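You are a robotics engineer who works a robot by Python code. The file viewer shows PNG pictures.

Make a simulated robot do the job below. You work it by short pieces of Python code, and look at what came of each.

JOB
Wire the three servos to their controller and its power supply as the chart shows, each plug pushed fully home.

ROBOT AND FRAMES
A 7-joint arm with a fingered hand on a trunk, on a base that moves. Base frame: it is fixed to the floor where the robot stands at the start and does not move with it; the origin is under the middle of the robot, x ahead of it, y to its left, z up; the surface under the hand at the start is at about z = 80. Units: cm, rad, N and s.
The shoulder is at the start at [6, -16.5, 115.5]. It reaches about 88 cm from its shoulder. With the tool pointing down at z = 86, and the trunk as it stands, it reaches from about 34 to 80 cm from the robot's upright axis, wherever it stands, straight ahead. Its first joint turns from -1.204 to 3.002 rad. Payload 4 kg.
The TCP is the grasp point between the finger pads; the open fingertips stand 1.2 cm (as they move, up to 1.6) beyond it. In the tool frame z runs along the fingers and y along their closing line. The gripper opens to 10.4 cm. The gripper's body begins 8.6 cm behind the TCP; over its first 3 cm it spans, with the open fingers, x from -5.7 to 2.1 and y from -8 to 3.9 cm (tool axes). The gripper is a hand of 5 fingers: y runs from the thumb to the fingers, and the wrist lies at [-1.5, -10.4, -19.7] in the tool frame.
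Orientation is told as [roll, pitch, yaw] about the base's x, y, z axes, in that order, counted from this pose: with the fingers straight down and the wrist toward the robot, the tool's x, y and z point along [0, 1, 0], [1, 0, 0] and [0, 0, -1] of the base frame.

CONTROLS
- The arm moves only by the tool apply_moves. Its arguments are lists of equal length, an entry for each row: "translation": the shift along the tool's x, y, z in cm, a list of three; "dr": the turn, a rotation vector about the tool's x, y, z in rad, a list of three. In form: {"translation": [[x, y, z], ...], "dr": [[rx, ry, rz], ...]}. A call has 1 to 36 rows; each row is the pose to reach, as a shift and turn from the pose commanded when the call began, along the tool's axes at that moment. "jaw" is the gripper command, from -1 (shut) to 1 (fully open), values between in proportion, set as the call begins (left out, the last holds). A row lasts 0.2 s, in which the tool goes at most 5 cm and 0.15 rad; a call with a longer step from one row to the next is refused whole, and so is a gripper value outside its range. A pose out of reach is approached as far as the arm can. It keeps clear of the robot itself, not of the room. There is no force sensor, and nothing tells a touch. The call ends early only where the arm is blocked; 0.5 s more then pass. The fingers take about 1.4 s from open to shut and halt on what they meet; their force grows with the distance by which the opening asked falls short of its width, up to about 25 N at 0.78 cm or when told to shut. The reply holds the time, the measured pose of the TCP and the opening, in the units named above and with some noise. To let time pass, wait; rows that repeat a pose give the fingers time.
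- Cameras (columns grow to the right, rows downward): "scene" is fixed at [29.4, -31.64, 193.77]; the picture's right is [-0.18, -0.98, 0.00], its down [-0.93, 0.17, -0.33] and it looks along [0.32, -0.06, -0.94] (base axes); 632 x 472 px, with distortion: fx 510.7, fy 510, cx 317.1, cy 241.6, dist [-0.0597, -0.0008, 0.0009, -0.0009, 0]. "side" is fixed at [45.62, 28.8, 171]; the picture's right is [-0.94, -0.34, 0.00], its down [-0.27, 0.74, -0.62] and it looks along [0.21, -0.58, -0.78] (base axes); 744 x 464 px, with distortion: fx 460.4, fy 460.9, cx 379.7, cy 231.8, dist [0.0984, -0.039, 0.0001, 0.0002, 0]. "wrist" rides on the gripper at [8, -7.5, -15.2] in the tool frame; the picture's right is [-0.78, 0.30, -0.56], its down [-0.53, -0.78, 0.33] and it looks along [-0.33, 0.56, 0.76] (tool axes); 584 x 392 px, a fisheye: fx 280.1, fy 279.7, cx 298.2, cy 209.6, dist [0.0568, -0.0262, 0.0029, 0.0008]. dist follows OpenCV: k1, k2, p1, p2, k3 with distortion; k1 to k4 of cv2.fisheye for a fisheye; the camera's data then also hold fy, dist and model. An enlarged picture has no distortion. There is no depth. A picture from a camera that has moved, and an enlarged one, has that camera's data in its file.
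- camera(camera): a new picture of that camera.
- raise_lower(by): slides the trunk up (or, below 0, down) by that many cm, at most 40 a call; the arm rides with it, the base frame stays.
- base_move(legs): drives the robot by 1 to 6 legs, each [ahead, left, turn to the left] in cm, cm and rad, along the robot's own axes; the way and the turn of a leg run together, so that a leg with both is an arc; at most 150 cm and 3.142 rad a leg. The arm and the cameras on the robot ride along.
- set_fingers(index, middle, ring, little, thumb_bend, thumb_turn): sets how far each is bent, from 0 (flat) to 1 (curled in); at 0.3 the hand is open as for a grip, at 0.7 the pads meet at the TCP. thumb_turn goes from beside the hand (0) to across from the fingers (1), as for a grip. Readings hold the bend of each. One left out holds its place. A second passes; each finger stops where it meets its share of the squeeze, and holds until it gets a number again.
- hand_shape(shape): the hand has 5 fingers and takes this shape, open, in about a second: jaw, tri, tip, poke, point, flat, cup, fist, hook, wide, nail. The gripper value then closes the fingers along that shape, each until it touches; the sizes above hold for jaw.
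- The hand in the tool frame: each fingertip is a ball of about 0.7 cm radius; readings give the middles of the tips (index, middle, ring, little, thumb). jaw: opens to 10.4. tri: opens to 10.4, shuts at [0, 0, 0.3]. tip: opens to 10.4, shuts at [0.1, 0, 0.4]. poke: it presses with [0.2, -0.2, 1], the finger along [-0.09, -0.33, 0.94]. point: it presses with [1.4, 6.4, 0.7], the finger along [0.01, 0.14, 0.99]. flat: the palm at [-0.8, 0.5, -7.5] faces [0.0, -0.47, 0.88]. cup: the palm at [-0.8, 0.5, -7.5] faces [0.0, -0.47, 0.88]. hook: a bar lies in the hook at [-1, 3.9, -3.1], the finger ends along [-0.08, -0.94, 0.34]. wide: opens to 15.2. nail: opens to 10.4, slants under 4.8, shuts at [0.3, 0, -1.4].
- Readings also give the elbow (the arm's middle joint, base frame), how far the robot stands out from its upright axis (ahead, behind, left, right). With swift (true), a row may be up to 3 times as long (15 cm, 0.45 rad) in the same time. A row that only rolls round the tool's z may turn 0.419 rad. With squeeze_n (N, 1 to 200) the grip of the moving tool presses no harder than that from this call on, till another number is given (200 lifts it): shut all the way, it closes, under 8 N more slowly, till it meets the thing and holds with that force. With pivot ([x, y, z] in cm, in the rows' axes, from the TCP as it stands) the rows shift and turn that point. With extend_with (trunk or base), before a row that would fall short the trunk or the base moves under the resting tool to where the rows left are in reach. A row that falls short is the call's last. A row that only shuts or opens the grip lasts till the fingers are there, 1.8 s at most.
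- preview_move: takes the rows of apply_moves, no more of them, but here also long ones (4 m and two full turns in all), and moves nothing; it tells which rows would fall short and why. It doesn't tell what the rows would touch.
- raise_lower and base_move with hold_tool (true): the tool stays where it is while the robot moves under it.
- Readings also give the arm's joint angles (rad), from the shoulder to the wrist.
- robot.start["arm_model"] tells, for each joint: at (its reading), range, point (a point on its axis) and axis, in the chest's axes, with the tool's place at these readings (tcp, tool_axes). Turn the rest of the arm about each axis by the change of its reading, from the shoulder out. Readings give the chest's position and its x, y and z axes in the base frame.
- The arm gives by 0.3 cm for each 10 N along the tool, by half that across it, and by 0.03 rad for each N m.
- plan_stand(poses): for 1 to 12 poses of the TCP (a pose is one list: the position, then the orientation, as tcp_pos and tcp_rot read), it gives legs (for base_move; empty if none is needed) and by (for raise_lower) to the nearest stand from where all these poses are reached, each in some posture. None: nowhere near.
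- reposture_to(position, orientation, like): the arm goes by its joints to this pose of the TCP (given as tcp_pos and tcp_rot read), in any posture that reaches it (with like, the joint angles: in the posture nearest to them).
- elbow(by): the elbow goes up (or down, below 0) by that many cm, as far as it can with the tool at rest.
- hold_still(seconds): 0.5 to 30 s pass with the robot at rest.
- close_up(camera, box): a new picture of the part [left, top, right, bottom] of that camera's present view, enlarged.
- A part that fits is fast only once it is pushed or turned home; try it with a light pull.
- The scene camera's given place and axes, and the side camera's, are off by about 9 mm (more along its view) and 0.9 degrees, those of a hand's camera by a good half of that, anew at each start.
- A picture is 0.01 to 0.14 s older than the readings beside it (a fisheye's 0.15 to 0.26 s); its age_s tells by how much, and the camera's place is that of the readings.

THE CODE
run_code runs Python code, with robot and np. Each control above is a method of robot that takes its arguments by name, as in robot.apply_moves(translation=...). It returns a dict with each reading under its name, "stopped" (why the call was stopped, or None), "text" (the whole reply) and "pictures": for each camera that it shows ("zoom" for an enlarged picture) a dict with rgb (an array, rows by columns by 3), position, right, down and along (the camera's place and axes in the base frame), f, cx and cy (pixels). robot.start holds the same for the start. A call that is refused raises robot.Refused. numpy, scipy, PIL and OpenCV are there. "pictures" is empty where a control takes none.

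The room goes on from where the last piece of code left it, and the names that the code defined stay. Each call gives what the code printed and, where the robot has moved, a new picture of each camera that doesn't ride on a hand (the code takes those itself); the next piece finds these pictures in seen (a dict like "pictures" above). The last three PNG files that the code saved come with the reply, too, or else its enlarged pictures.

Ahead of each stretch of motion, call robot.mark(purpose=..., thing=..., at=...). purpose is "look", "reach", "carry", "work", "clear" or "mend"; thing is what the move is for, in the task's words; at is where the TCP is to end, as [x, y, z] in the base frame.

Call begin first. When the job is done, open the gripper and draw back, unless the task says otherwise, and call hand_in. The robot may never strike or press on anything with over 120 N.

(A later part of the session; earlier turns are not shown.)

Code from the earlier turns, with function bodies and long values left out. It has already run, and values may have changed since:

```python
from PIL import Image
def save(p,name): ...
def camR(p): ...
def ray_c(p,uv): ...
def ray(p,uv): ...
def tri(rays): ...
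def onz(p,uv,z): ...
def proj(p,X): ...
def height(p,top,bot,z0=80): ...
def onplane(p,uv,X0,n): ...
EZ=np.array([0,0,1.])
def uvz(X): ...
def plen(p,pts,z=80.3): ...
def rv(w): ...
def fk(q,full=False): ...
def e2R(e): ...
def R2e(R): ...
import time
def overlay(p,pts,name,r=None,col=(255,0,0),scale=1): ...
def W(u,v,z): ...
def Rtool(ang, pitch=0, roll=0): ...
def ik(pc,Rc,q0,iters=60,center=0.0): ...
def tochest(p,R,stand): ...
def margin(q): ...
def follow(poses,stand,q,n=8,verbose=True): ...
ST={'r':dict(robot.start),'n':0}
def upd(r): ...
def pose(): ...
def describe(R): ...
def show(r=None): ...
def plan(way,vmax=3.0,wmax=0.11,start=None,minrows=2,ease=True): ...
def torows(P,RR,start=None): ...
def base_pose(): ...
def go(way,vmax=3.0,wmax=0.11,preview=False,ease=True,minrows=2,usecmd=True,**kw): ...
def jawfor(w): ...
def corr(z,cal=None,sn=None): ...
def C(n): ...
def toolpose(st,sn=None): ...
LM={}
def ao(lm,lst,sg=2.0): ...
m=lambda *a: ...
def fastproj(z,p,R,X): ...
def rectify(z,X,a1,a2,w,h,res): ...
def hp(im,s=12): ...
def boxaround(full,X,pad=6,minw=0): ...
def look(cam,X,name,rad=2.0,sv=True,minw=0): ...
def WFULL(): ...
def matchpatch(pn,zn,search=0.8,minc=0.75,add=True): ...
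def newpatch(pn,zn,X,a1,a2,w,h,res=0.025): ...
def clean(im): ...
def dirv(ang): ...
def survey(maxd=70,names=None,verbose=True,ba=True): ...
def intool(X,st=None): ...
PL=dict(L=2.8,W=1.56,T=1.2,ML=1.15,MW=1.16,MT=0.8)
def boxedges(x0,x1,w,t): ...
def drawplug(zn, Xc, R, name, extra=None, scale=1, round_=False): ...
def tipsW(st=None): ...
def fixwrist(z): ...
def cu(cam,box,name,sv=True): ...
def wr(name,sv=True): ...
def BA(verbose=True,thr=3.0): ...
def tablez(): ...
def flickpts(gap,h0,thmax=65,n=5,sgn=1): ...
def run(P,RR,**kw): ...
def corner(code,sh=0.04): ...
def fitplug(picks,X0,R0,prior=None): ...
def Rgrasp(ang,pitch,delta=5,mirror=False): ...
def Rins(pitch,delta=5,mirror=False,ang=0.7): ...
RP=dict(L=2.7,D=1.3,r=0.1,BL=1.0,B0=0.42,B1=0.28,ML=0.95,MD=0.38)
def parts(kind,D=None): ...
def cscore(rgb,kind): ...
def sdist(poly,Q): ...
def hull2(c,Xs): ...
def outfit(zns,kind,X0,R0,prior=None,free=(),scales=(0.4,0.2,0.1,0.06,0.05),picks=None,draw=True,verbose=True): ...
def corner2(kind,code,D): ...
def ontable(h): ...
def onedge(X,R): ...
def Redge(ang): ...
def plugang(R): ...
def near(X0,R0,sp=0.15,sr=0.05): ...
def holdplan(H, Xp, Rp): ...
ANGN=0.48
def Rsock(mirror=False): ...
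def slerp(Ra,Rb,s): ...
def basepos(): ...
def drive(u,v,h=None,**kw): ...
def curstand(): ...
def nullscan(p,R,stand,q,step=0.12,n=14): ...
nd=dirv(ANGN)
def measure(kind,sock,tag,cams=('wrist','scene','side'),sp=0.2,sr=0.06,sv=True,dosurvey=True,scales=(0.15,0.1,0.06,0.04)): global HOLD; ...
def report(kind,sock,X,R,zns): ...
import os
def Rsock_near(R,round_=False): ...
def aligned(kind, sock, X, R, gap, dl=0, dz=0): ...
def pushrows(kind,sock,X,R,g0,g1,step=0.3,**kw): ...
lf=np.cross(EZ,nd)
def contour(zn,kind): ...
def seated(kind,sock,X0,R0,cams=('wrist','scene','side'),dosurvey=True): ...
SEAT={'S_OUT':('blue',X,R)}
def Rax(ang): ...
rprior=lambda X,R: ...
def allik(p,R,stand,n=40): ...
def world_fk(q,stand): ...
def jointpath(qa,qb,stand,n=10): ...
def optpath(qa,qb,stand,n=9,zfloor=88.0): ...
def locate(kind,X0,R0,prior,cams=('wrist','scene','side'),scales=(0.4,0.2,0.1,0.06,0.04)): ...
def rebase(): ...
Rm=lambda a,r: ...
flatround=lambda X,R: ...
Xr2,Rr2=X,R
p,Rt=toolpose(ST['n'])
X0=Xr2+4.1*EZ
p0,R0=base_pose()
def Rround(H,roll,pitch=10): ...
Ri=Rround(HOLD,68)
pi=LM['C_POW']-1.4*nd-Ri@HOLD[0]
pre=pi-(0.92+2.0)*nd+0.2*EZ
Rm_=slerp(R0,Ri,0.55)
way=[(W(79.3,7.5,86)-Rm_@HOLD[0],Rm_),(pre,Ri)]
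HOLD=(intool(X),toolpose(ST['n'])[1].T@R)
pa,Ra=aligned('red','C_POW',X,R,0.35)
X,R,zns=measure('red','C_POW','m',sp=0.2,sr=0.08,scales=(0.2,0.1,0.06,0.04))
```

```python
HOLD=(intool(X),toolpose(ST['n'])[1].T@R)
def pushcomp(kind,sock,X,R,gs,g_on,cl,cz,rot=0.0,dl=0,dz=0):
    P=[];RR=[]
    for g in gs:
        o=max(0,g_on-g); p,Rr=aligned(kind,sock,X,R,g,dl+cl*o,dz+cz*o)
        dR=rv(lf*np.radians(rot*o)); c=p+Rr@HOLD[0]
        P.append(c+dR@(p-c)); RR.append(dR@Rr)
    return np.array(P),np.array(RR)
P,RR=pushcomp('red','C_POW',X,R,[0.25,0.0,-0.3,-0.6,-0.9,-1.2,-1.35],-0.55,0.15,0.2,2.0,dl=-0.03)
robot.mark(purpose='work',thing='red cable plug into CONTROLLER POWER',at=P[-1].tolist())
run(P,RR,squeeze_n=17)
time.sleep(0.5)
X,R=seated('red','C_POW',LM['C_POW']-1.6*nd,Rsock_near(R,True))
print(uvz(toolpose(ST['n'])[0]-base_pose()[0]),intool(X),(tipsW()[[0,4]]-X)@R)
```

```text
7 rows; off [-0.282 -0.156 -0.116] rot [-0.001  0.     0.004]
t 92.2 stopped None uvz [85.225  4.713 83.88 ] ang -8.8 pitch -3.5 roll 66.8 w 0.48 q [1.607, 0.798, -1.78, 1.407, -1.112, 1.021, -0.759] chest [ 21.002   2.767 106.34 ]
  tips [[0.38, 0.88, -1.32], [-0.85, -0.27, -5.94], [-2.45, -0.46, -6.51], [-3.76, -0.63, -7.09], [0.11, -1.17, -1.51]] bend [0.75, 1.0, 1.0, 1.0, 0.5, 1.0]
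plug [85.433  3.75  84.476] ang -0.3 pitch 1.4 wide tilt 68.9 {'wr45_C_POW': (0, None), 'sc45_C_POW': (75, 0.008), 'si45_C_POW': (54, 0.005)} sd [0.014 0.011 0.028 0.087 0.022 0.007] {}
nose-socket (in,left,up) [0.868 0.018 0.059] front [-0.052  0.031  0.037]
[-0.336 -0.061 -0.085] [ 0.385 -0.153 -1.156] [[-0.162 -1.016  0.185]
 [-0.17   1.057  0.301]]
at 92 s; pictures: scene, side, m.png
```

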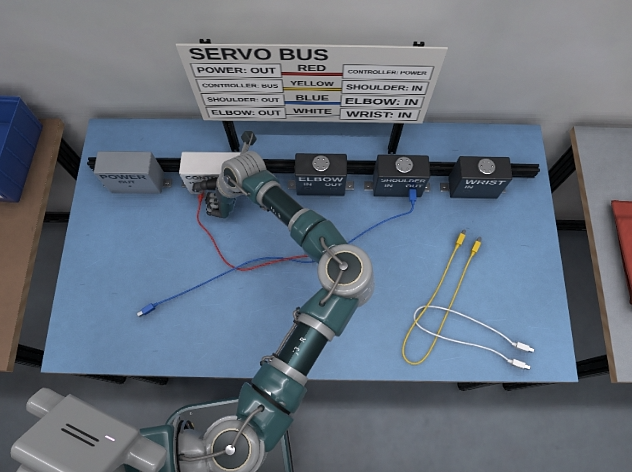

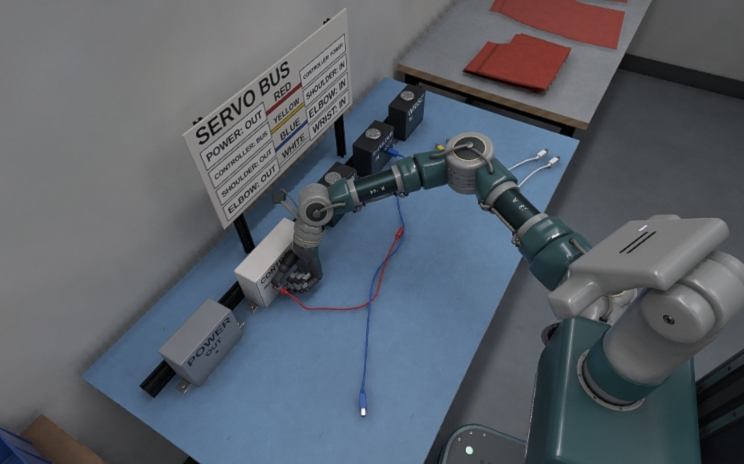

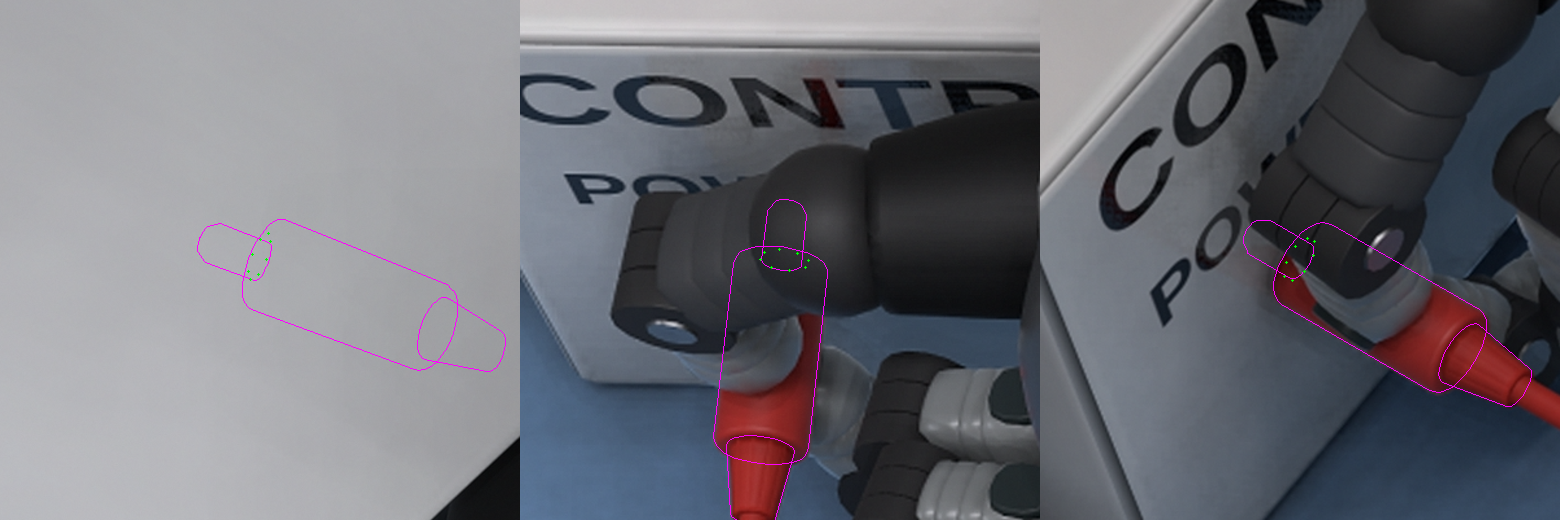

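```python
p0,R0=base_pose()
run(np.array([p0+0.15*nd+0.06*EZ,p0+0.25*nd+0.08*EZ-0.05*lf]),np.array([R0]*2))
time.sleep(0.5)
X,R=seated('red','C_POW',X,R,cams=('scene','side'))
print(uvz(pose()[0]-base_pose()[0]))
p0,R0=base_pose(); pn_=p0-0.68*nd-0.14*EZ
robot.mark(purpose='work',thing='red cable plug (light pull to check it)',at=(pn_-0.2*nd).tolist())
run(np.array([(p0+pn_)/2,pn_,pn_-0.2*nd]),np.array([R0]*3))
time.sleep(0.5)
X,R=seated('red','C_POW',X,R,cams=('scene','side'))
```

```text
2 rows; off [-0.389 -0.111 -0.126] rot [-0.001  0.001  0.008]
t 92.7 stopped None uvz [85.368  4.711 83.95 ] ang -8.6 pitch -3.5 roll 66.8 w 0.48 q [1.606, 0.796, -1.778, 1.398, -1.108, 1.026, -0.766] chest [ 20.949   2.777 106.34 ]
  tips [[0.34, 0.92, -1.29], [-0.85, -0.27, -5.94], [-2.45, -0.46, -6.51], [-3.76, -0.63, -7.09], [0.11, -1.17, -1.51]] bend [0.75, 1.0, 1.0, 1.0, 0.5, 1.0]
plug [85.504  3.711 84.51 ] ang 0.8 pitch 0.3 wide tilt 68.8 {'sc46_C_POW': (72, 0.008), 'si46_C_POW': (54, 0.003)} sd [0.014 0.011 0.026 0.087 0.022 0.006] {}
nose-socket (in,left,up) [0.939 0.022 0.051] front [0.019 0.017 0.046]
[-0.389 -0.111 -0.126]
3 rows; off [ 0.357 -0.048  0.064] rot [ 0.003 -0.007  0.002]
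t 93.6 stopped None uvz [85.235  4.766 84.   ] ang -8.9 pitch -3.2 roll 67.2 w 0.46 q [1.611, 0.812, -1.78, 1.431, -1.122, 1.012, -0.745] chest [ 21.259   2.757 106.28 ]
  tips [[0.38, 0.81, -1.29], [-0.85, -0.27, -5.94], [-2.45, -0.46, -6.51], [-3.76, -0.63, -7.09], [0.14, -1.32, -1.5]] bend [0.75, 1.0, 1.0, 1.0, 0.5, 1.0]
plug [85.505  3.72  84.513] ang 0.6 pitch -0.4 wide tilt 69.1 {'sc47_C_POW': (69, 0.008), 'si47_C_POW': (49, 0.005)} sd [0.014 0.011 0.028 0.086 0.025 0.007] {}
nose-socket (in,left,up) [0.94  0.025 0.023] front [0.02  0.023 0.03 ]
at 94 s; pictures: scene, side, m.png
```

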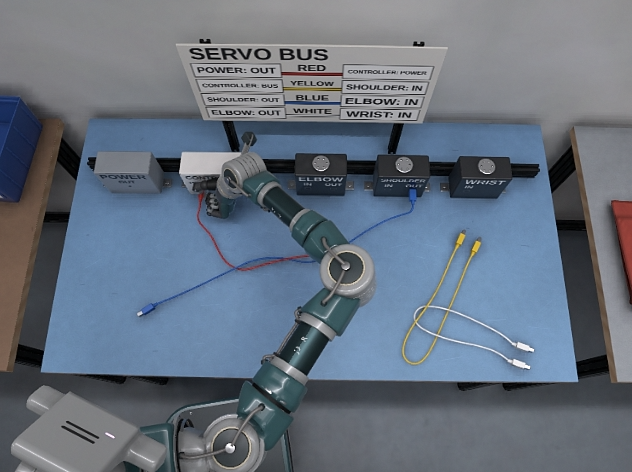

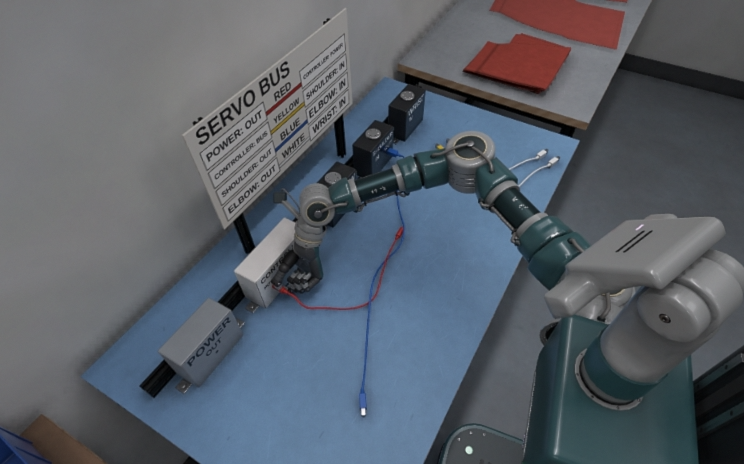

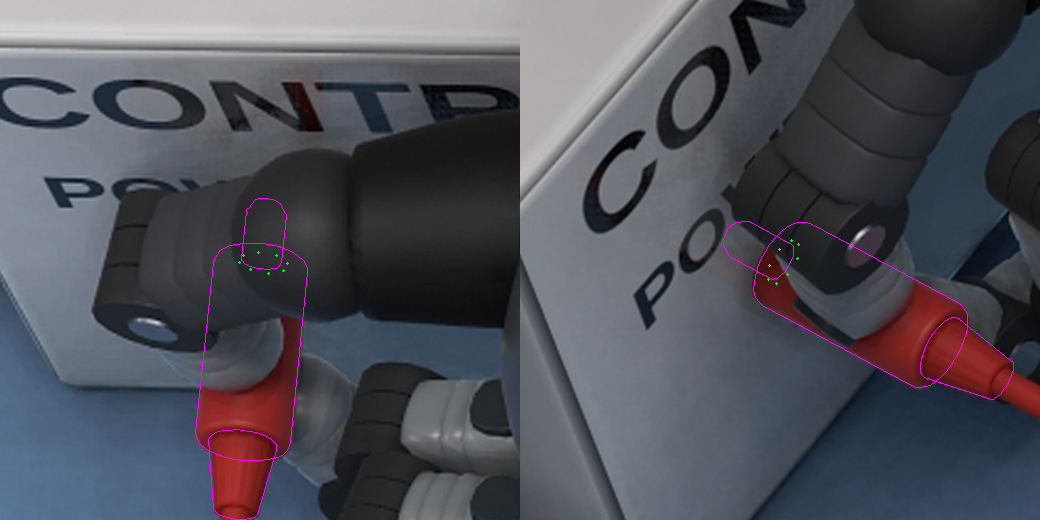

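```python
SEAT['C_POW']=('red',X,R)
look('side',W(68,-18,80),'d_c',14)
Xb1,Rb1=locate('blue',LM['b1top']-0.8*EZ,Redge(124),onedge,cams=('scene','side'),scales=(0.6,0.4,0.2,0.1,0.06,0.04))
ang=plugang(Rb1); Rg=Rgrasp(ang,35); PINCH=np.array([0.08,-0.05,0.35])
c=Xb1-0.1*dirv(ang); c[2]=tablez()+1.08; pg=c-Rg@PINCH; ppre=pg-Rg[:,2]*5
p0,R0=base_pose(); s=curstand(); qn=np.array(ST['r']['joint angles'])
way=[(p0-R0[:,2]*3.2-0.7*nd+0.3*EZ,R0),(W(76,3,91),slerp(R0,Rg,0.22)),(W(66,9,92),slerp(R0,Rg,0.62)),(ppre,Rg)]
for z in(s[2],s[2]+8):
    follow([(str(i),a,b) for i,(a,b) in enumerate(way+[(pg,Rg)])],(s[0],s[1],z,s[3]),qn)
go(way+[(pg,Rg)],preview=True,wmax=0.13)
```

```text
plug [57.54  13.885 80.813] ang 125.2 pitch 0.0 wide tilt 90.2 {'sc47_loc': (231, 0.004), 'si47_loc': (253, 0.005)} sd [0.006 0.009 0.016 0.012 0.007 0.004] {}
0        [ 1.37  0.9  -1.38  1.49 -1.32  1.22 -0.69] err 0.00 worst 0.00 margin 0.79 j6 elbow z 102
1        [ 1.41  1.06 -1.33  1.87 -1.44  1.17 -0.87] err 0.00 worst 0.00 margin 0.65 j4 elbow z 104
2        [ 1.35  1.07 -1.28  2.24 -1.78  1.01 -1.28] err 0.00 worst 0.00 margin 0.27 j4 elbow z 103
3        [ 1.01  1.06 -1.21  2.4  -2.17  0.8  -1.93] err 0.00 worst 0.00 margin 0.11 j4 elbow z 97
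4        [ 0.76  0.92 -1.1   2.38 -2.36  0.88 -1.94] err 0.00 worst 0.00 margin 0.13 j4 elbow z 91
0        [ 1.2   0.87 -1.35  1.43 -1.39  1.12 -0.77] err 0.00 worst 0.00 margin 0.89 j6 elbow z 106
1        [ 1.2   1.04 -1.3   1.85 -1.57  1.06 -0.92] err 0.00 worst 0.00 margin 0.66 j4 elbow z 108
2        [ 1.08  1.05 -1.25  2.21 -2.    0.92 -1.3 ] err 0.00 worst 0.00 margin 0.30 j4 elbow z 106
3        [ 0.65  1.   -1.09  2.31 -2.34  0.73 -2.06] err 0.00 worst 0.00 margin 0.21 j4 elbow z 99
4        [ 0.46  0.85 -1.01  2.25 -2.48  0.78 -2.11] err 0.00 worst 0.00 margin 0.27 j4 elbow z 94
23 rows; every row is in reach
fingertips at the last pose, as now bent (base frame): [[60.1, 2.0, 82.6], [60.3, -1.9, 85.5], [60.8, -3.5, 85.1], [61.1, -4.8, 84.9], [58.3, 0.9, 82.5]]
at 94 s; pictures: scene, side, d_c.png, fit.png
```

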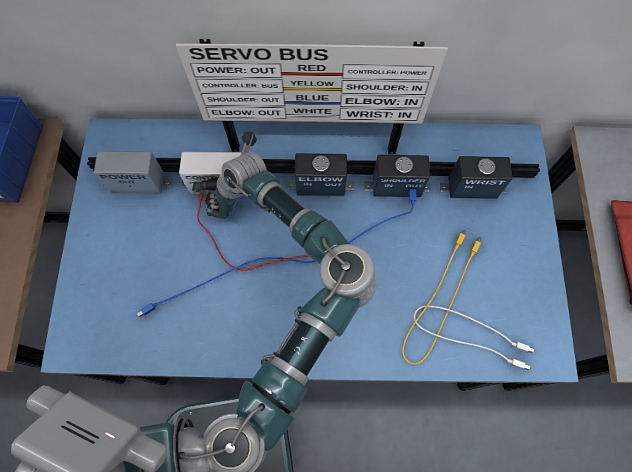

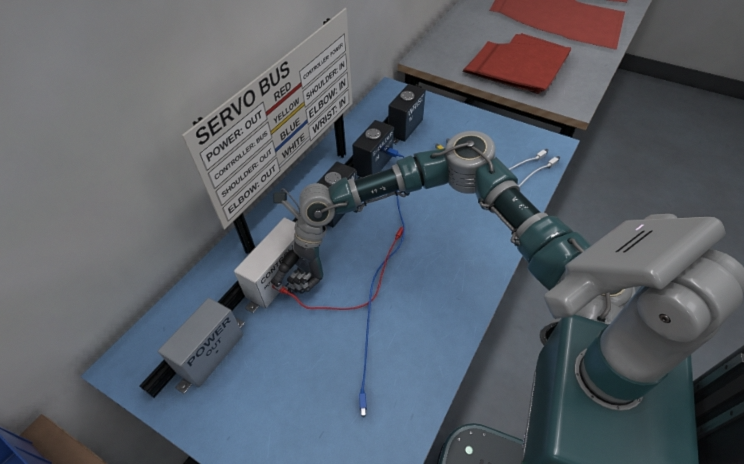

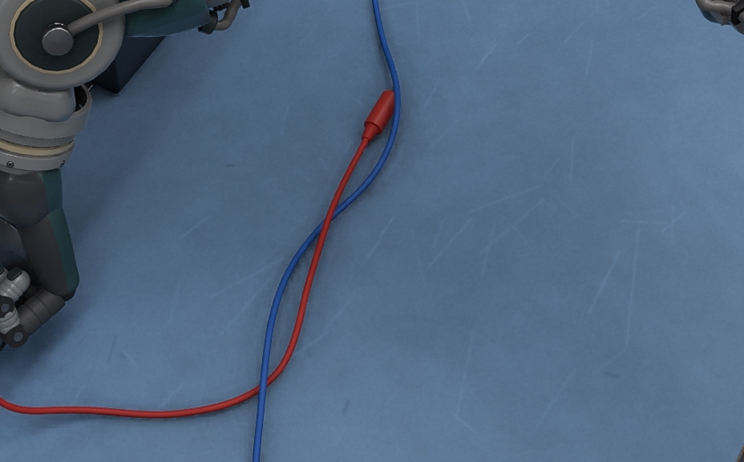

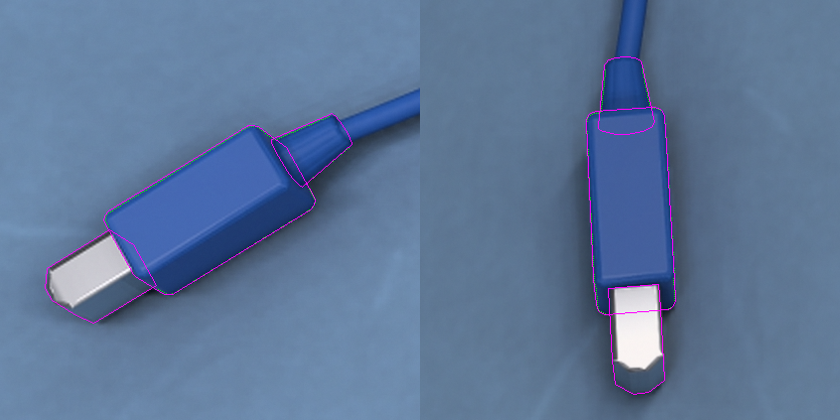

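```python
p0,R0=base_pose()
robot.mark(purpose='clear',thing='red cable plug',at=way[0][0].tolist())
run(np.array([p0+0.2*nd]),np.array([R0]),jaw=jawfor(2.6),squeeze_n=25)
robot.mark(purpose='reach',thing='blue cable, second plug',at=pg.tolist())
go(way,wmax=0.13)
r=upd(robot.hand_shape(shape='tip')); show(); print(uvz(r['elbow']))
time.sleep(0.5)
survey(verbose=False)
Xb1,Rb1=locate('blue',Xb1,Rb1,onedge)
X,R=seated('red','C_POW',*SEAT['C_POW'][1:],cams=('scene','side'))
```

```text
1 rows; off [ 0.134 -0.085  0.114] rot [ 0.001 -0.003  0.006]
t 94.3 stopped None uvz [85.211  4.731 84.05 ] ang -8.7 pitch -3.3 roll 67.0 w 0.82 q [1.609, 0.81, -1.778, 1.426, -1.119, 1.018, -0.75] chest [ 21.135   2.712 106.39 ]
  tips [[0.31, 1.09, -1.31], [-0.85, -0.27, -5.94], [-2.45, -0.46, -6.51], [-3.76, -0.63, -7.09], [0.27, -1.51, -1.56]] bend [0.74, 1.0, 1.0, 1.0, 0.5, 1.0]
21 rows; off [-0.    -0.014 -0.147] rot [ 0.006 -0.003  0.001]
t 99.0 stopped None uvz [59.059 10.996 85.25 ] ang 125.5 pitch 35.2 roll -4.4 w 2.65 q [1.604, 1.065, -1.866, 2.403, -2.316, 0.565, -1.625] chest [ 21.03    2.732 106.32 ]
  tips [[0.21, 2.07, -1.27], [-0.91, -0.42, -4.75], [-2.47, -0.75, -5.59], [-3.61, -0.73, -6.22], [0.31, -2.07, -1.51]] bend [0.71, 0.93, 0.95, 0.96, 0.5, 1.0]
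t 99.9 stopped None uvz [59.07  10.988 85.26 ] ang 125.3 pitch 35.2 roll -4.2 w 9.29 q [1.604, 1.066, -1.866, 2.403, -2.314, 0.565, -1.623] chest [ 21.03    2.732 106.32 ]
  tips [[0.08, 5.64, 0.26], [-0.91, -0.42, -4.75], [-2.47, -0.75, -5.59], [-3.61, -0.73, -6.22], [0.12, -5.66, 0.22]] bend [0.32, 0.93, 0.95, 0.96, 0.33, 0.97]
[ 53.155 -36.726 106.36 ]
plug [57.545 13.869 80.816] ang 125.1 pitch -0.2 wide tilt 90.4 {'wr50_loc': (274, 0.004), 'sc50_loc': (224, 0.005), 'si50_loc': (248, 0.006)} sd [0.005 0.008 0.013 0.01  0.006 0.004] {}
plug [85.506  3.72  84.531] ang 0.3 pitch -0.3 wide tilt 69.2 {'sc50_C_POW': (93, 0.007), 'si50_C_POW': (71, 0.006)} sd [0.013 0.011 0.028 0.083 0.025 0.007] {}
nose-socket (in,left,up) [0.94  0.013 0.047] front [0.02  0.016 0.052]
at 100 s; pictures: scene, side, fit.png, m.png
```

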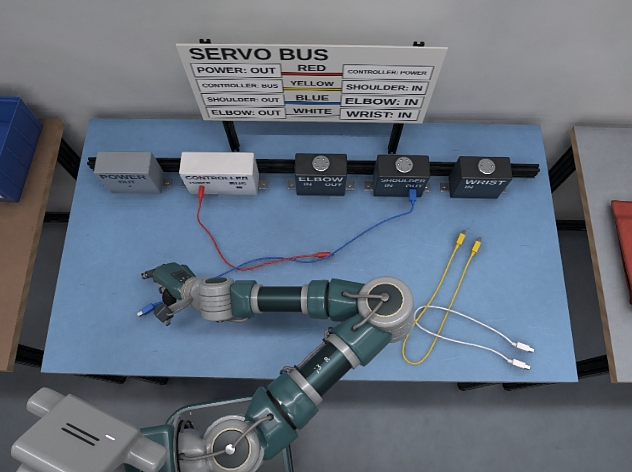

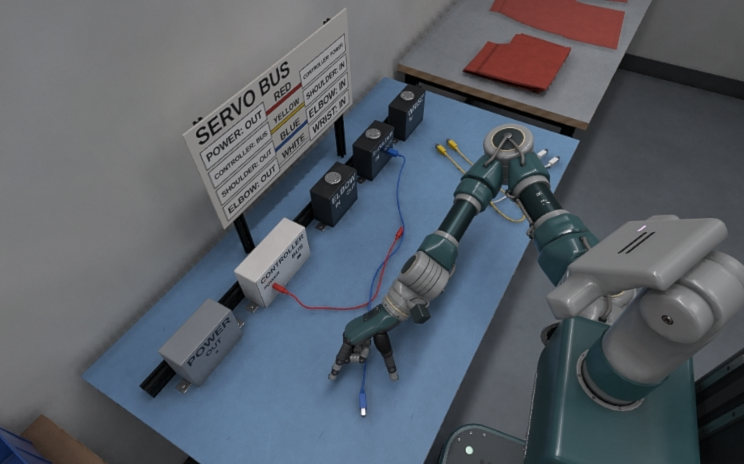

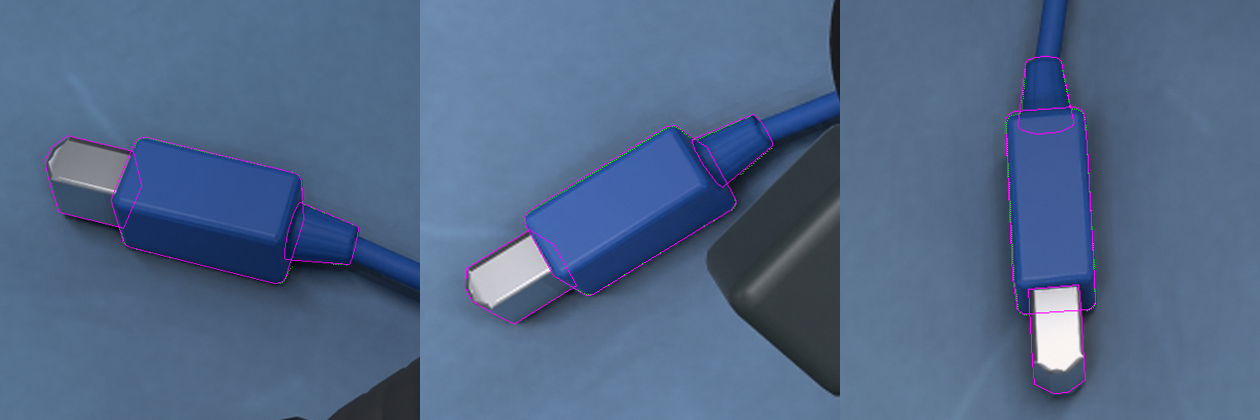

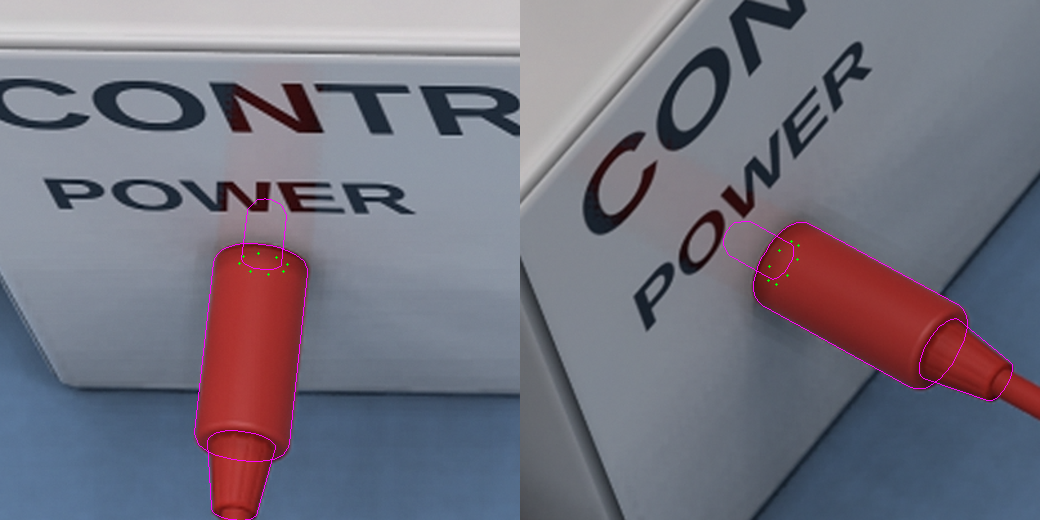

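```python
def pick_bus(kind,Xp,Rp_,thing,mirror=False,pitch=35,h=1.02,back=0.15,jaw0=True):
    rebase(); ang=plugang(Rp_); Rg=Rgrasp(ang,pitch,5,mirror)
    c=Xp-back*dirv(ang); c[2]=tablez()+h; pg=c-Rg@PINCH
    robot.mark(purpose='reach',thing=thing,at=pg.tolist())
    go([(pg-2.0*Rg[:,2]+0.3*EZ,Rg),(pg,Rg)],vmax=1.2,jaw=jawfor(2.7))
    time.sleep(0.5); survey(verbose=False)
    X,R=locate(kind,Xp,Rp_,onedge,scales=(0.3,0.2,0.1,0.06,0.04)); print('tips in plug',(tipsW()[[0,4]]-X)@R); return X,R
X,R=pick_bus('blue',Xb1,Rb1,'blue cable, second plug')
p0,R0=base_pose(); H0=(intool(X),toolpose(ST['n'])[1].T@R)
pi,Ri=holdplan(H0,LM['E_IN']-1.4*nd,Rsock()); pre=pi-3.3*nd+0.5*EZ
Rmm=lambda a,r: rv(dirv(a)*np.radians(r))@Rgrasp(a,35)
way=[(p0+W(0.5,-0.7,2.8),R0),(W(63,5,90),Rmm(100,5)),(W(70,-8,92),Rmm(55,28)),(W(76,-19,88.5),Rmm(15,68)),(pre-2.5*nd+0.6*EZ,Ri),(pre,Ri)]
follow([(str(i),a,b) for i,(a,b) in enumerate(way+[(pi,Ri)])],curstand(),np.array(ST['r']['joint angles']))
go(way+[(pi+1.2*nd,Ri)],preview=True,wmax=0.125)
```

```text
7 rows; off [0.085 0.04  0.005] rot [-0.004 -0.003  0.002]
t 101.9 stopped None uvz [57.886 13.578 81.26 ] ang 125.3 pitch 34.7 roll -4.2 w 2.47 q [1.412, 0.96, -1.815, 2.381, -2.571, 0.639, -1.478] chest [ 21.026   2.751 106.32 ]
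  tips [[0.09, 1.09, 0.2], [-0.93, -0.39, -4.95], [-2.45, -0.65, -5.71], [-3.61, -0.84, -6.32], [0.09, -1.46, 0.08]] bend [0.69, 0.94, 0.96, 0.97, 0.61, 1.0]
plug [57.532 13.865 80.797] ang 124.4 pitch -0.8 wide tilt 90.7 {'wr51_loc': (146, 0.008), 'sc51_loc': (154, 0.009), 'si51_loc': (253, 0.005)} sd [0.005 0.009 0.013 0.009 0.007 0.004] {}
tips in plug [[-0.336  0.379  1.122]
 [-0.314  0.258 -1.428]]
0        [ 0.89  0.97 -1.13  2.39 -2.26  0.87 -1.91] err 0.00 worst 0.00 margin 0.12 j4 elbow z 94
1        [ 1.05  1.18 -1.04  2.49 -2.2   1.09 -1.52] err 0.00 worst 0.00 margin 0.02 j4 elbow z 100
2        [ 1.36  1.38 -1.19  2.3  -1.87  1.32 -1.04] err 0.00 worst 0.00 margin 0.21 j4 elbow z 105
3        [ 0.99  1.57 -1.03  1.91 -1.35  1.02 -0.86] err 0.00 worst 0.00 margin 0.60 j4 elbow z 106
4        [ 0.67  1.59 -0.95  1.74 -0.89  0.68 -1.04] err 0.00 worst 0.00 margin 0.77 j4 elbow z 106
5        [ 0.6   1.5  -0.82  1.65 -0.97  0.75 -1.01] err 0.00 worst 0.00 margin 0.87 j4 elbow z 104
6        [ 0.67  1.37 -0.8   1.52 -1.06  0.84 -0.98] err 0.00 worst 0.00 margin 1.00 j4 elbow z 101
28 rows; every row is in reach
fingertips at the last pose, as now bent (base frame): [[80.7, -38.4, 82.6], [76.5, -41.0, 85.5], [74.8, -40.5, 85.8], [73.5, -40.2, 85.9], [80.8, -38.3, 86.4]]
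at 102 s; pictures: scene, side, fit.png
```

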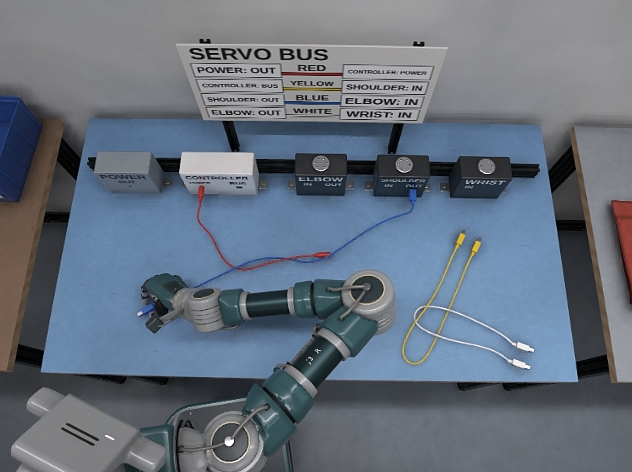

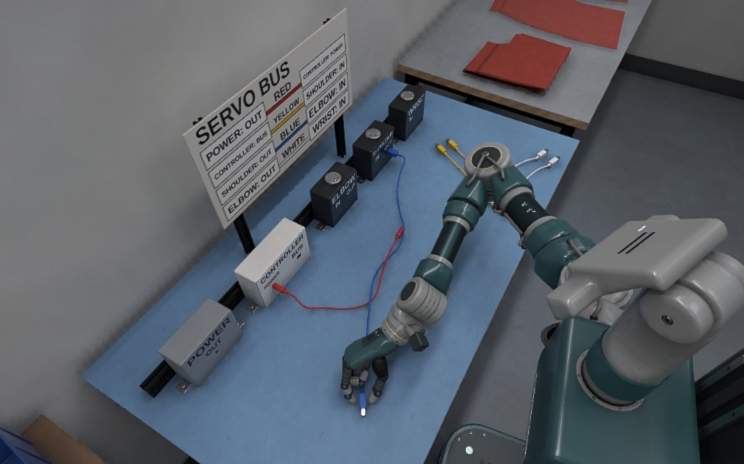

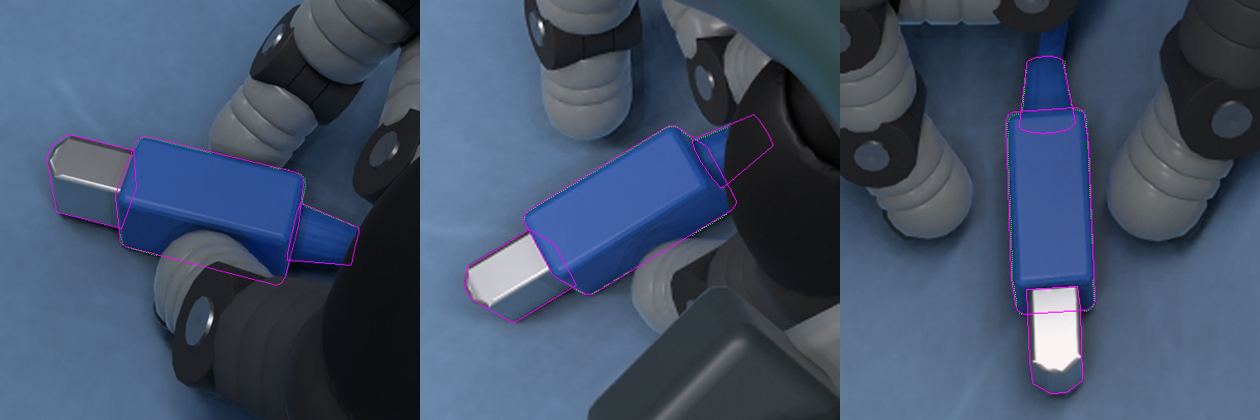

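```python
def close_and_hold(kind,X,R):
    global HOLD
    p0,R0=base_pose(); run(np.array([p0]),np.array([R0]),jaw=-1,squeeze_n=25)
    time.sleep(0.8); survey(verbose=False)
    X,R=locate(kind,X,R,near(X,R,0.3,0.1),scales=(0.3,0.2,0.1,0.06,0.04)); print('tips in plug',(tipsW()[[0,4]]-X)@R)
    HOLD=(intool(X),toolpose(ST['n'])[1].T@R); print(HOLD); return X,R
X,R=close_and_hold('blue',X,R)
rebase(); p0,R0=base_pose()
pi,Ri=holdplan(HOLD,LM['E_IN']-1.4*nd,Rsock()); pre=pi-3.1*nd+0.4*EZ
way=[(p0+W(0.9,-0.7,2.8),R0),(W(65,6,90),Rmm(100,5)),(W(71,-8,92),Rmm(55,28)),(W(76.5,-19,88.5),Rmm(15,68)),(pre-2.5*nd+0.6*EZ,Ri),(pre,Ri)]
robot.mark(purpose='carry',thing='blue cable plug to ELBOW IN',at=pi.tolist())
go(way,wmax=0.125,vmax=2.8)
time.sleep(0.6)
X,R,zns=measure('blue','E_IN','m'); os.remove('fit.png')
```

```text
1 rows; off [0.069 0.067 0.045] rot [-0.    -0.004  0.002]
t 103.9 stopped None uvz [57.87  13.605 81.3  ] ang 125.4 pitch 34.9 roll -4.3 w 0.89 q [1.412, 0.96, -1.813, 2.381, -2.567, 0.637, -1.478] chest [ 21.026   2.751 106.32 ]
  tips [[0.11, 1.01, 0.4], [-0.83, -0.33, -5.35], [-2.51, -0.72, -6.12], [-3.63, -0.84, -6.62], [0.07, -1.24, 0.36]] bend [0.67, 0.97, 0.99, 1.0, 0.66, 1.0]
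plug [57.547 13.847 80.855] ang 125.6 pitch -2.8 wide tilt 90.4 {'wr52_loc': (143, 0.01), 'sc52_loc': (92, 0.012), 'si52_loc': (164, 0.01)} sd [0.006 0.008 0.014 0.01  0.009 0.004] {}
tips in plug [[-0.175  0.207  1.039]
 [-0.095  0.04  -1.204]]
(array([ 0.122, -0.051,  0.567]), array([[ 0.792,  0.61 ,  0.001],
       [-0.06 ,  0.077,  0.995],
       [ 0.607, -0.789,  0.098]]))
28 rows; off [ 0.016 -0.09  -0.076] rot [ 0.001 -0.003 -0.001]
t 110.1 stopped None uvz [ 82.164 -22.284  84.8  ] ang -37.2 pitch 0.0 roll 84.5 w 0.93 q [1.484, 1.517, -1.751, 1.676, -0.927, 0.681, -0.97] chest [ 21.045   2.602 106.62 ]
  tips [[0.1, 1.07, 0.41], [-0.82, -0.17, -5.92], [-2.55, -0.4, -6.5], [-3.76, -0.56, -7.03], [0.26, -1.21, 0.31]] bend [0.67, 1.0, 1.0, 1.0, 0.66, 1.0]
plug [ 82.665 -21.748  84.881] ang -2.4 pitch -4.1 wide tilt -178.2 {'wr53_m': (114, 0.009), 'sc53_m': (140, 0.017), 'si53_m': (77, 0.007)} sd [0.008 0.005 0.006 0.014 0.005 0.004] {}
in hand [ 0.141 -0.026  0.624] shift [0.02  0.025 0.056] turn [ 1.78  -4.094  2.953] state [0.036 0.119 0.115 0.001 0.001 0.001]
nose-socket (in,left,up) [-1.735 -0.069  0.217] front [-3.03  -0.004  0.309]
at 110 s; pictures: scene, side, m.png
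```

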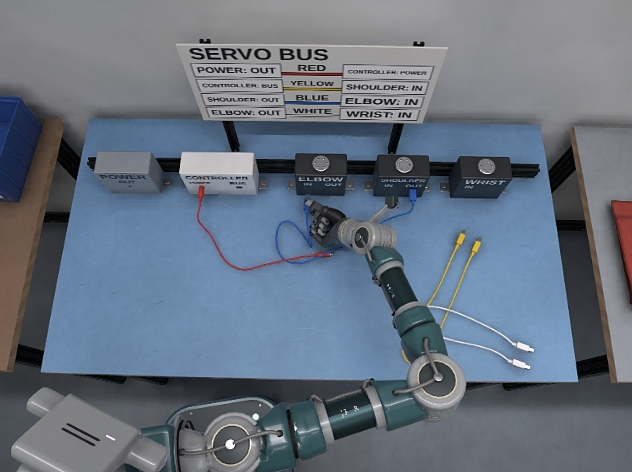

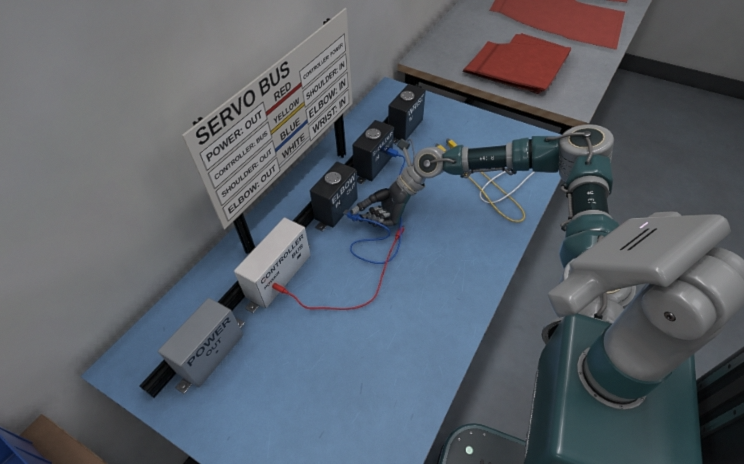

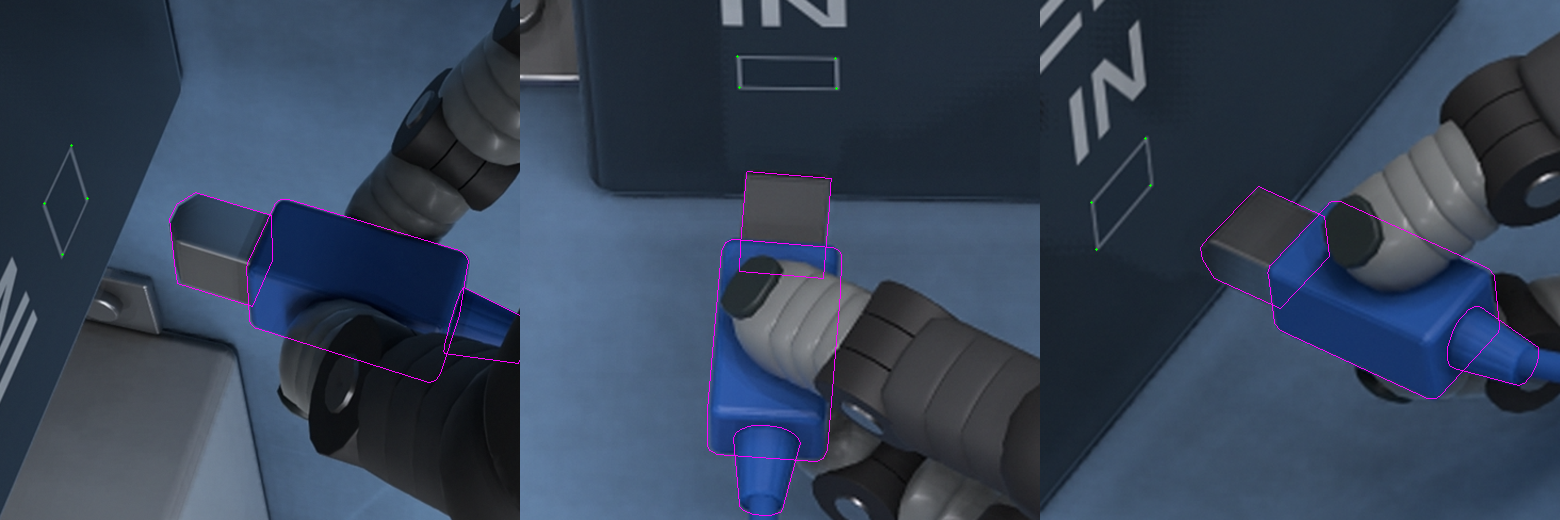

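```python
def aligned(kind,sock,X,R,gap,dl=0,dz=0,pitch=0.0):
    D=RP if kind=='red' else PL; Rd=rv(lf*np.radians(-pitch))@Rsock_near(R,kind=='red')
    Xd=LM[sock]-nd*gap-Rd[:,0]*(D['L']/2+D['ML'])+dl*lf+dz*EZ
    p0,R0=base_pose(); dR=Rd@R.T
    return Xd+dR@(p0-X),dR@R0
HOLD=(intool(X),toolpose(ST['n'])[1].T@R)
pa,Ra=aligned('blue','E_IN',X,R,0.3,pitch=-1.0); print(uvz(Ra.T))
go([(pa,Ra)],vmax=0.8)
time.sleep(0.6)
X,R,zns=measure('blue','E_IN','m'); os.remove('fit.png')
```

```text
[[ 0.826 -0.561  0.061]
 [-0.002 -0.111 -0.994]
 [ 0.564  0.821 -0.093]]
4 rows; off [-0.13   0.045  0.057] rot [-0.    -0.001 -0.002]
t 111.2 stopped None uvz [ 83.468 -22.229  84.56 ] ang -34.3 pitch 3.5 roll 83.7 w 0.93 q [1.464, 1.478, -1.744, 1.614, -0.89, 0.677, -1.087] chest [ 21.055   2.604 106.62 ]
  tips [[0.1, 1.07, 0.41], [-0.82, -0.17, -5.92], [-2.55, -0.4, -6.5], [-3.76, -0.56, -7.03], [0.26, -1.21, 0.31]] bend [0.67, 1.0, 1.0, 1.0, 0.66, 1.0]
plug [ 83.986 -21.784  84.551] ang 0.5 pitch -1.2 wide tilt 178.9 {'wr54_m': (115, 0.006), 'sc54_m': (146, 0.015), 'si54_m': (90, 0.009)} sd [0.007 0.005 0.005 0.015 0.005 0.004] {}
in hand [ 0.136 -0.007  0.625] shift [-0.005  0.019  0.001] turn [-1.023 -0.131 -0.172] state [ 0.053 -0.001  0.033  0.     0.001 -0.001]
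nose-socket (in,left,up) [-0.401  0.016  0.02 ] front [-1.701  0.016  0.047]
at 111 s; pictures: scene, side, m.png
```

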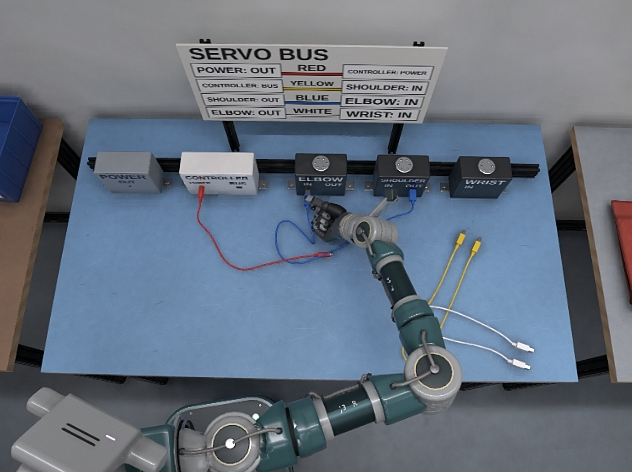

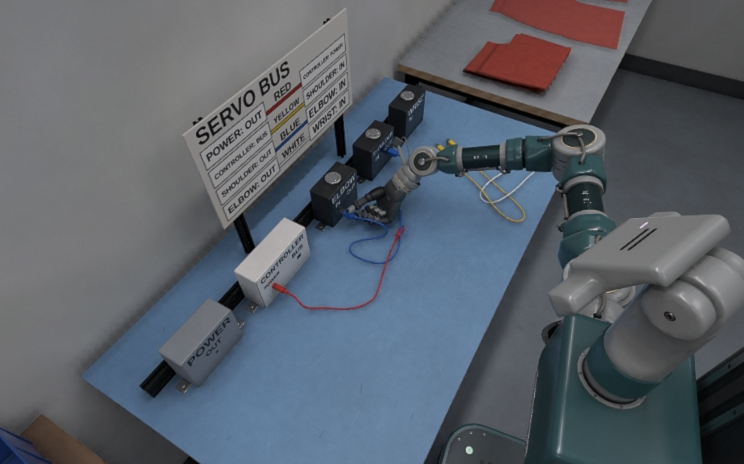

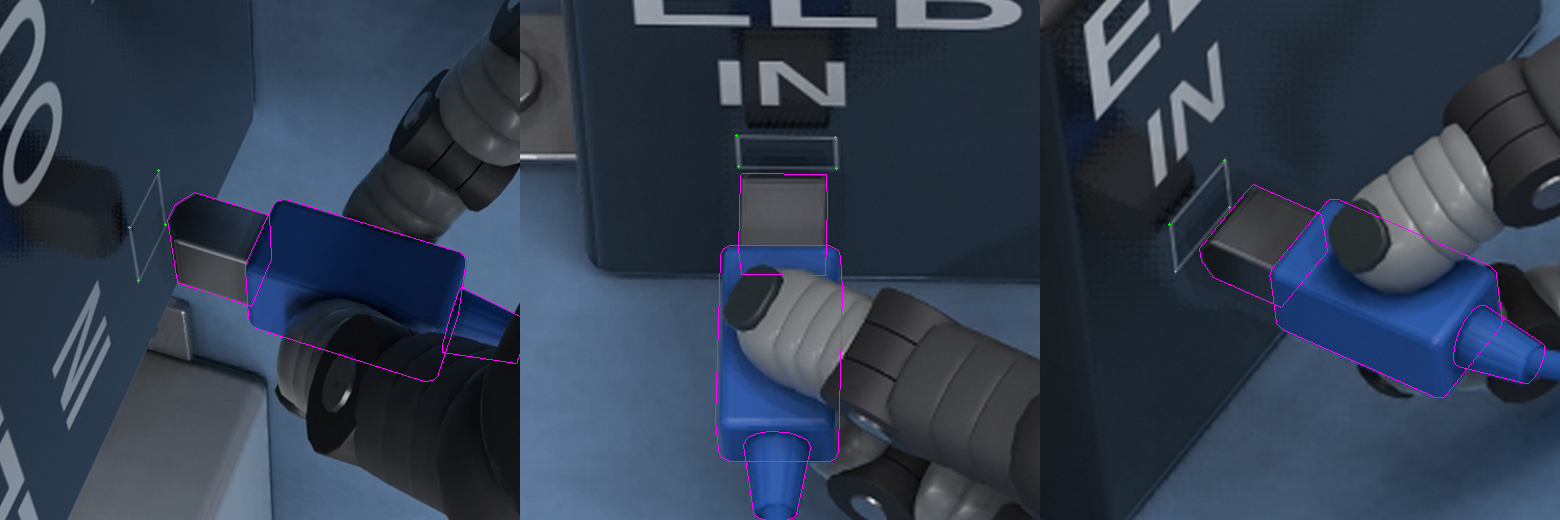

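```python
HOLD=(intool(X),toolpose(ST['n'])[1].T@R)
def buspush(kind,sock,X,R,sgn=1,pitch=-1.0,gs=(0.15,-0.2,-0.55,-0.85,-1.15,-1.45,-1.75,-2.0,-2.1)):
    P=[];RR=[]
    for g in gs:
        o=np.interp(-g,[0.6,1.25,1.95,2.2],[0,0.22,0.24,0.3]); p,Rr=aligned(kind,sock,X,R,g,sgn*o,o,pitch)
        dR=rv(lf*np.radians(8*o)); c=p+Rr@HOLD[0]; P.append(c+dR@(p-c)); RR.append(dR@Rr)
    return np.array(P),np.array(RR)
P,RR=buspush('blue','E_IN',X,R); PN=aligned('blue','E_IN',X,R,-1.3,pitch=-1.0)
robot.mark(purpose='work',thing='blue cable plug into ELBOW IN',at=PN[0].tolist())
run(P,RR); time.sleep(0.8)
X,R=seated('blue','E_IN',LM['E_IN']-1.55*nd,Rsock())
print(uvz(toolpose(ST['n'])[0]-base_pose()[0]),intool(X))
```

```text
9 rows; off [-0.401 -0.376 -0.218] rot [0.001 0.007 0.003]
t 113.4 stopped None uvz [ 85.698 -22.37   84.54 ] ang -34.0 pitch 0.9 roll 84.1 w 0.88 q [1.464, 1.403, -1.728, 1.504, -0.846, 0.749, -1.093] chest [ 20.819   2.456 106.73 ]
  tips [[0.1, 1.07, 0.41], [-0.79, -0.32, -5.92], [-2.55, -0.4, -6.5], [-3.76, -0.56, -7.03], [-0.07, -1.03, 0.23]] bend [0.67, 1.0, 1.0, 1.0, 0.66, 1.0]
plug [ 85.688 -21.763  84.457] ang -0.3 pitch 1.6 wide tilt 178.1 {'wr55_E_IN': (97, 0.005), 'sc55_E_IN': (118, 0.009), 'si55_E_IN': (46, 0.005)} sd [0.008 0.007 0.006 0.015 0.005 0.005] {}
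nose-socket (in,left,up) [ 1.298 -0.012  0.061] front [-0.002  0.006  0.024]
[-0.54  -0.24  -0.146] [-0.157  0.105  0.475]
at 113 s; pictures: scene, side, m.png
```

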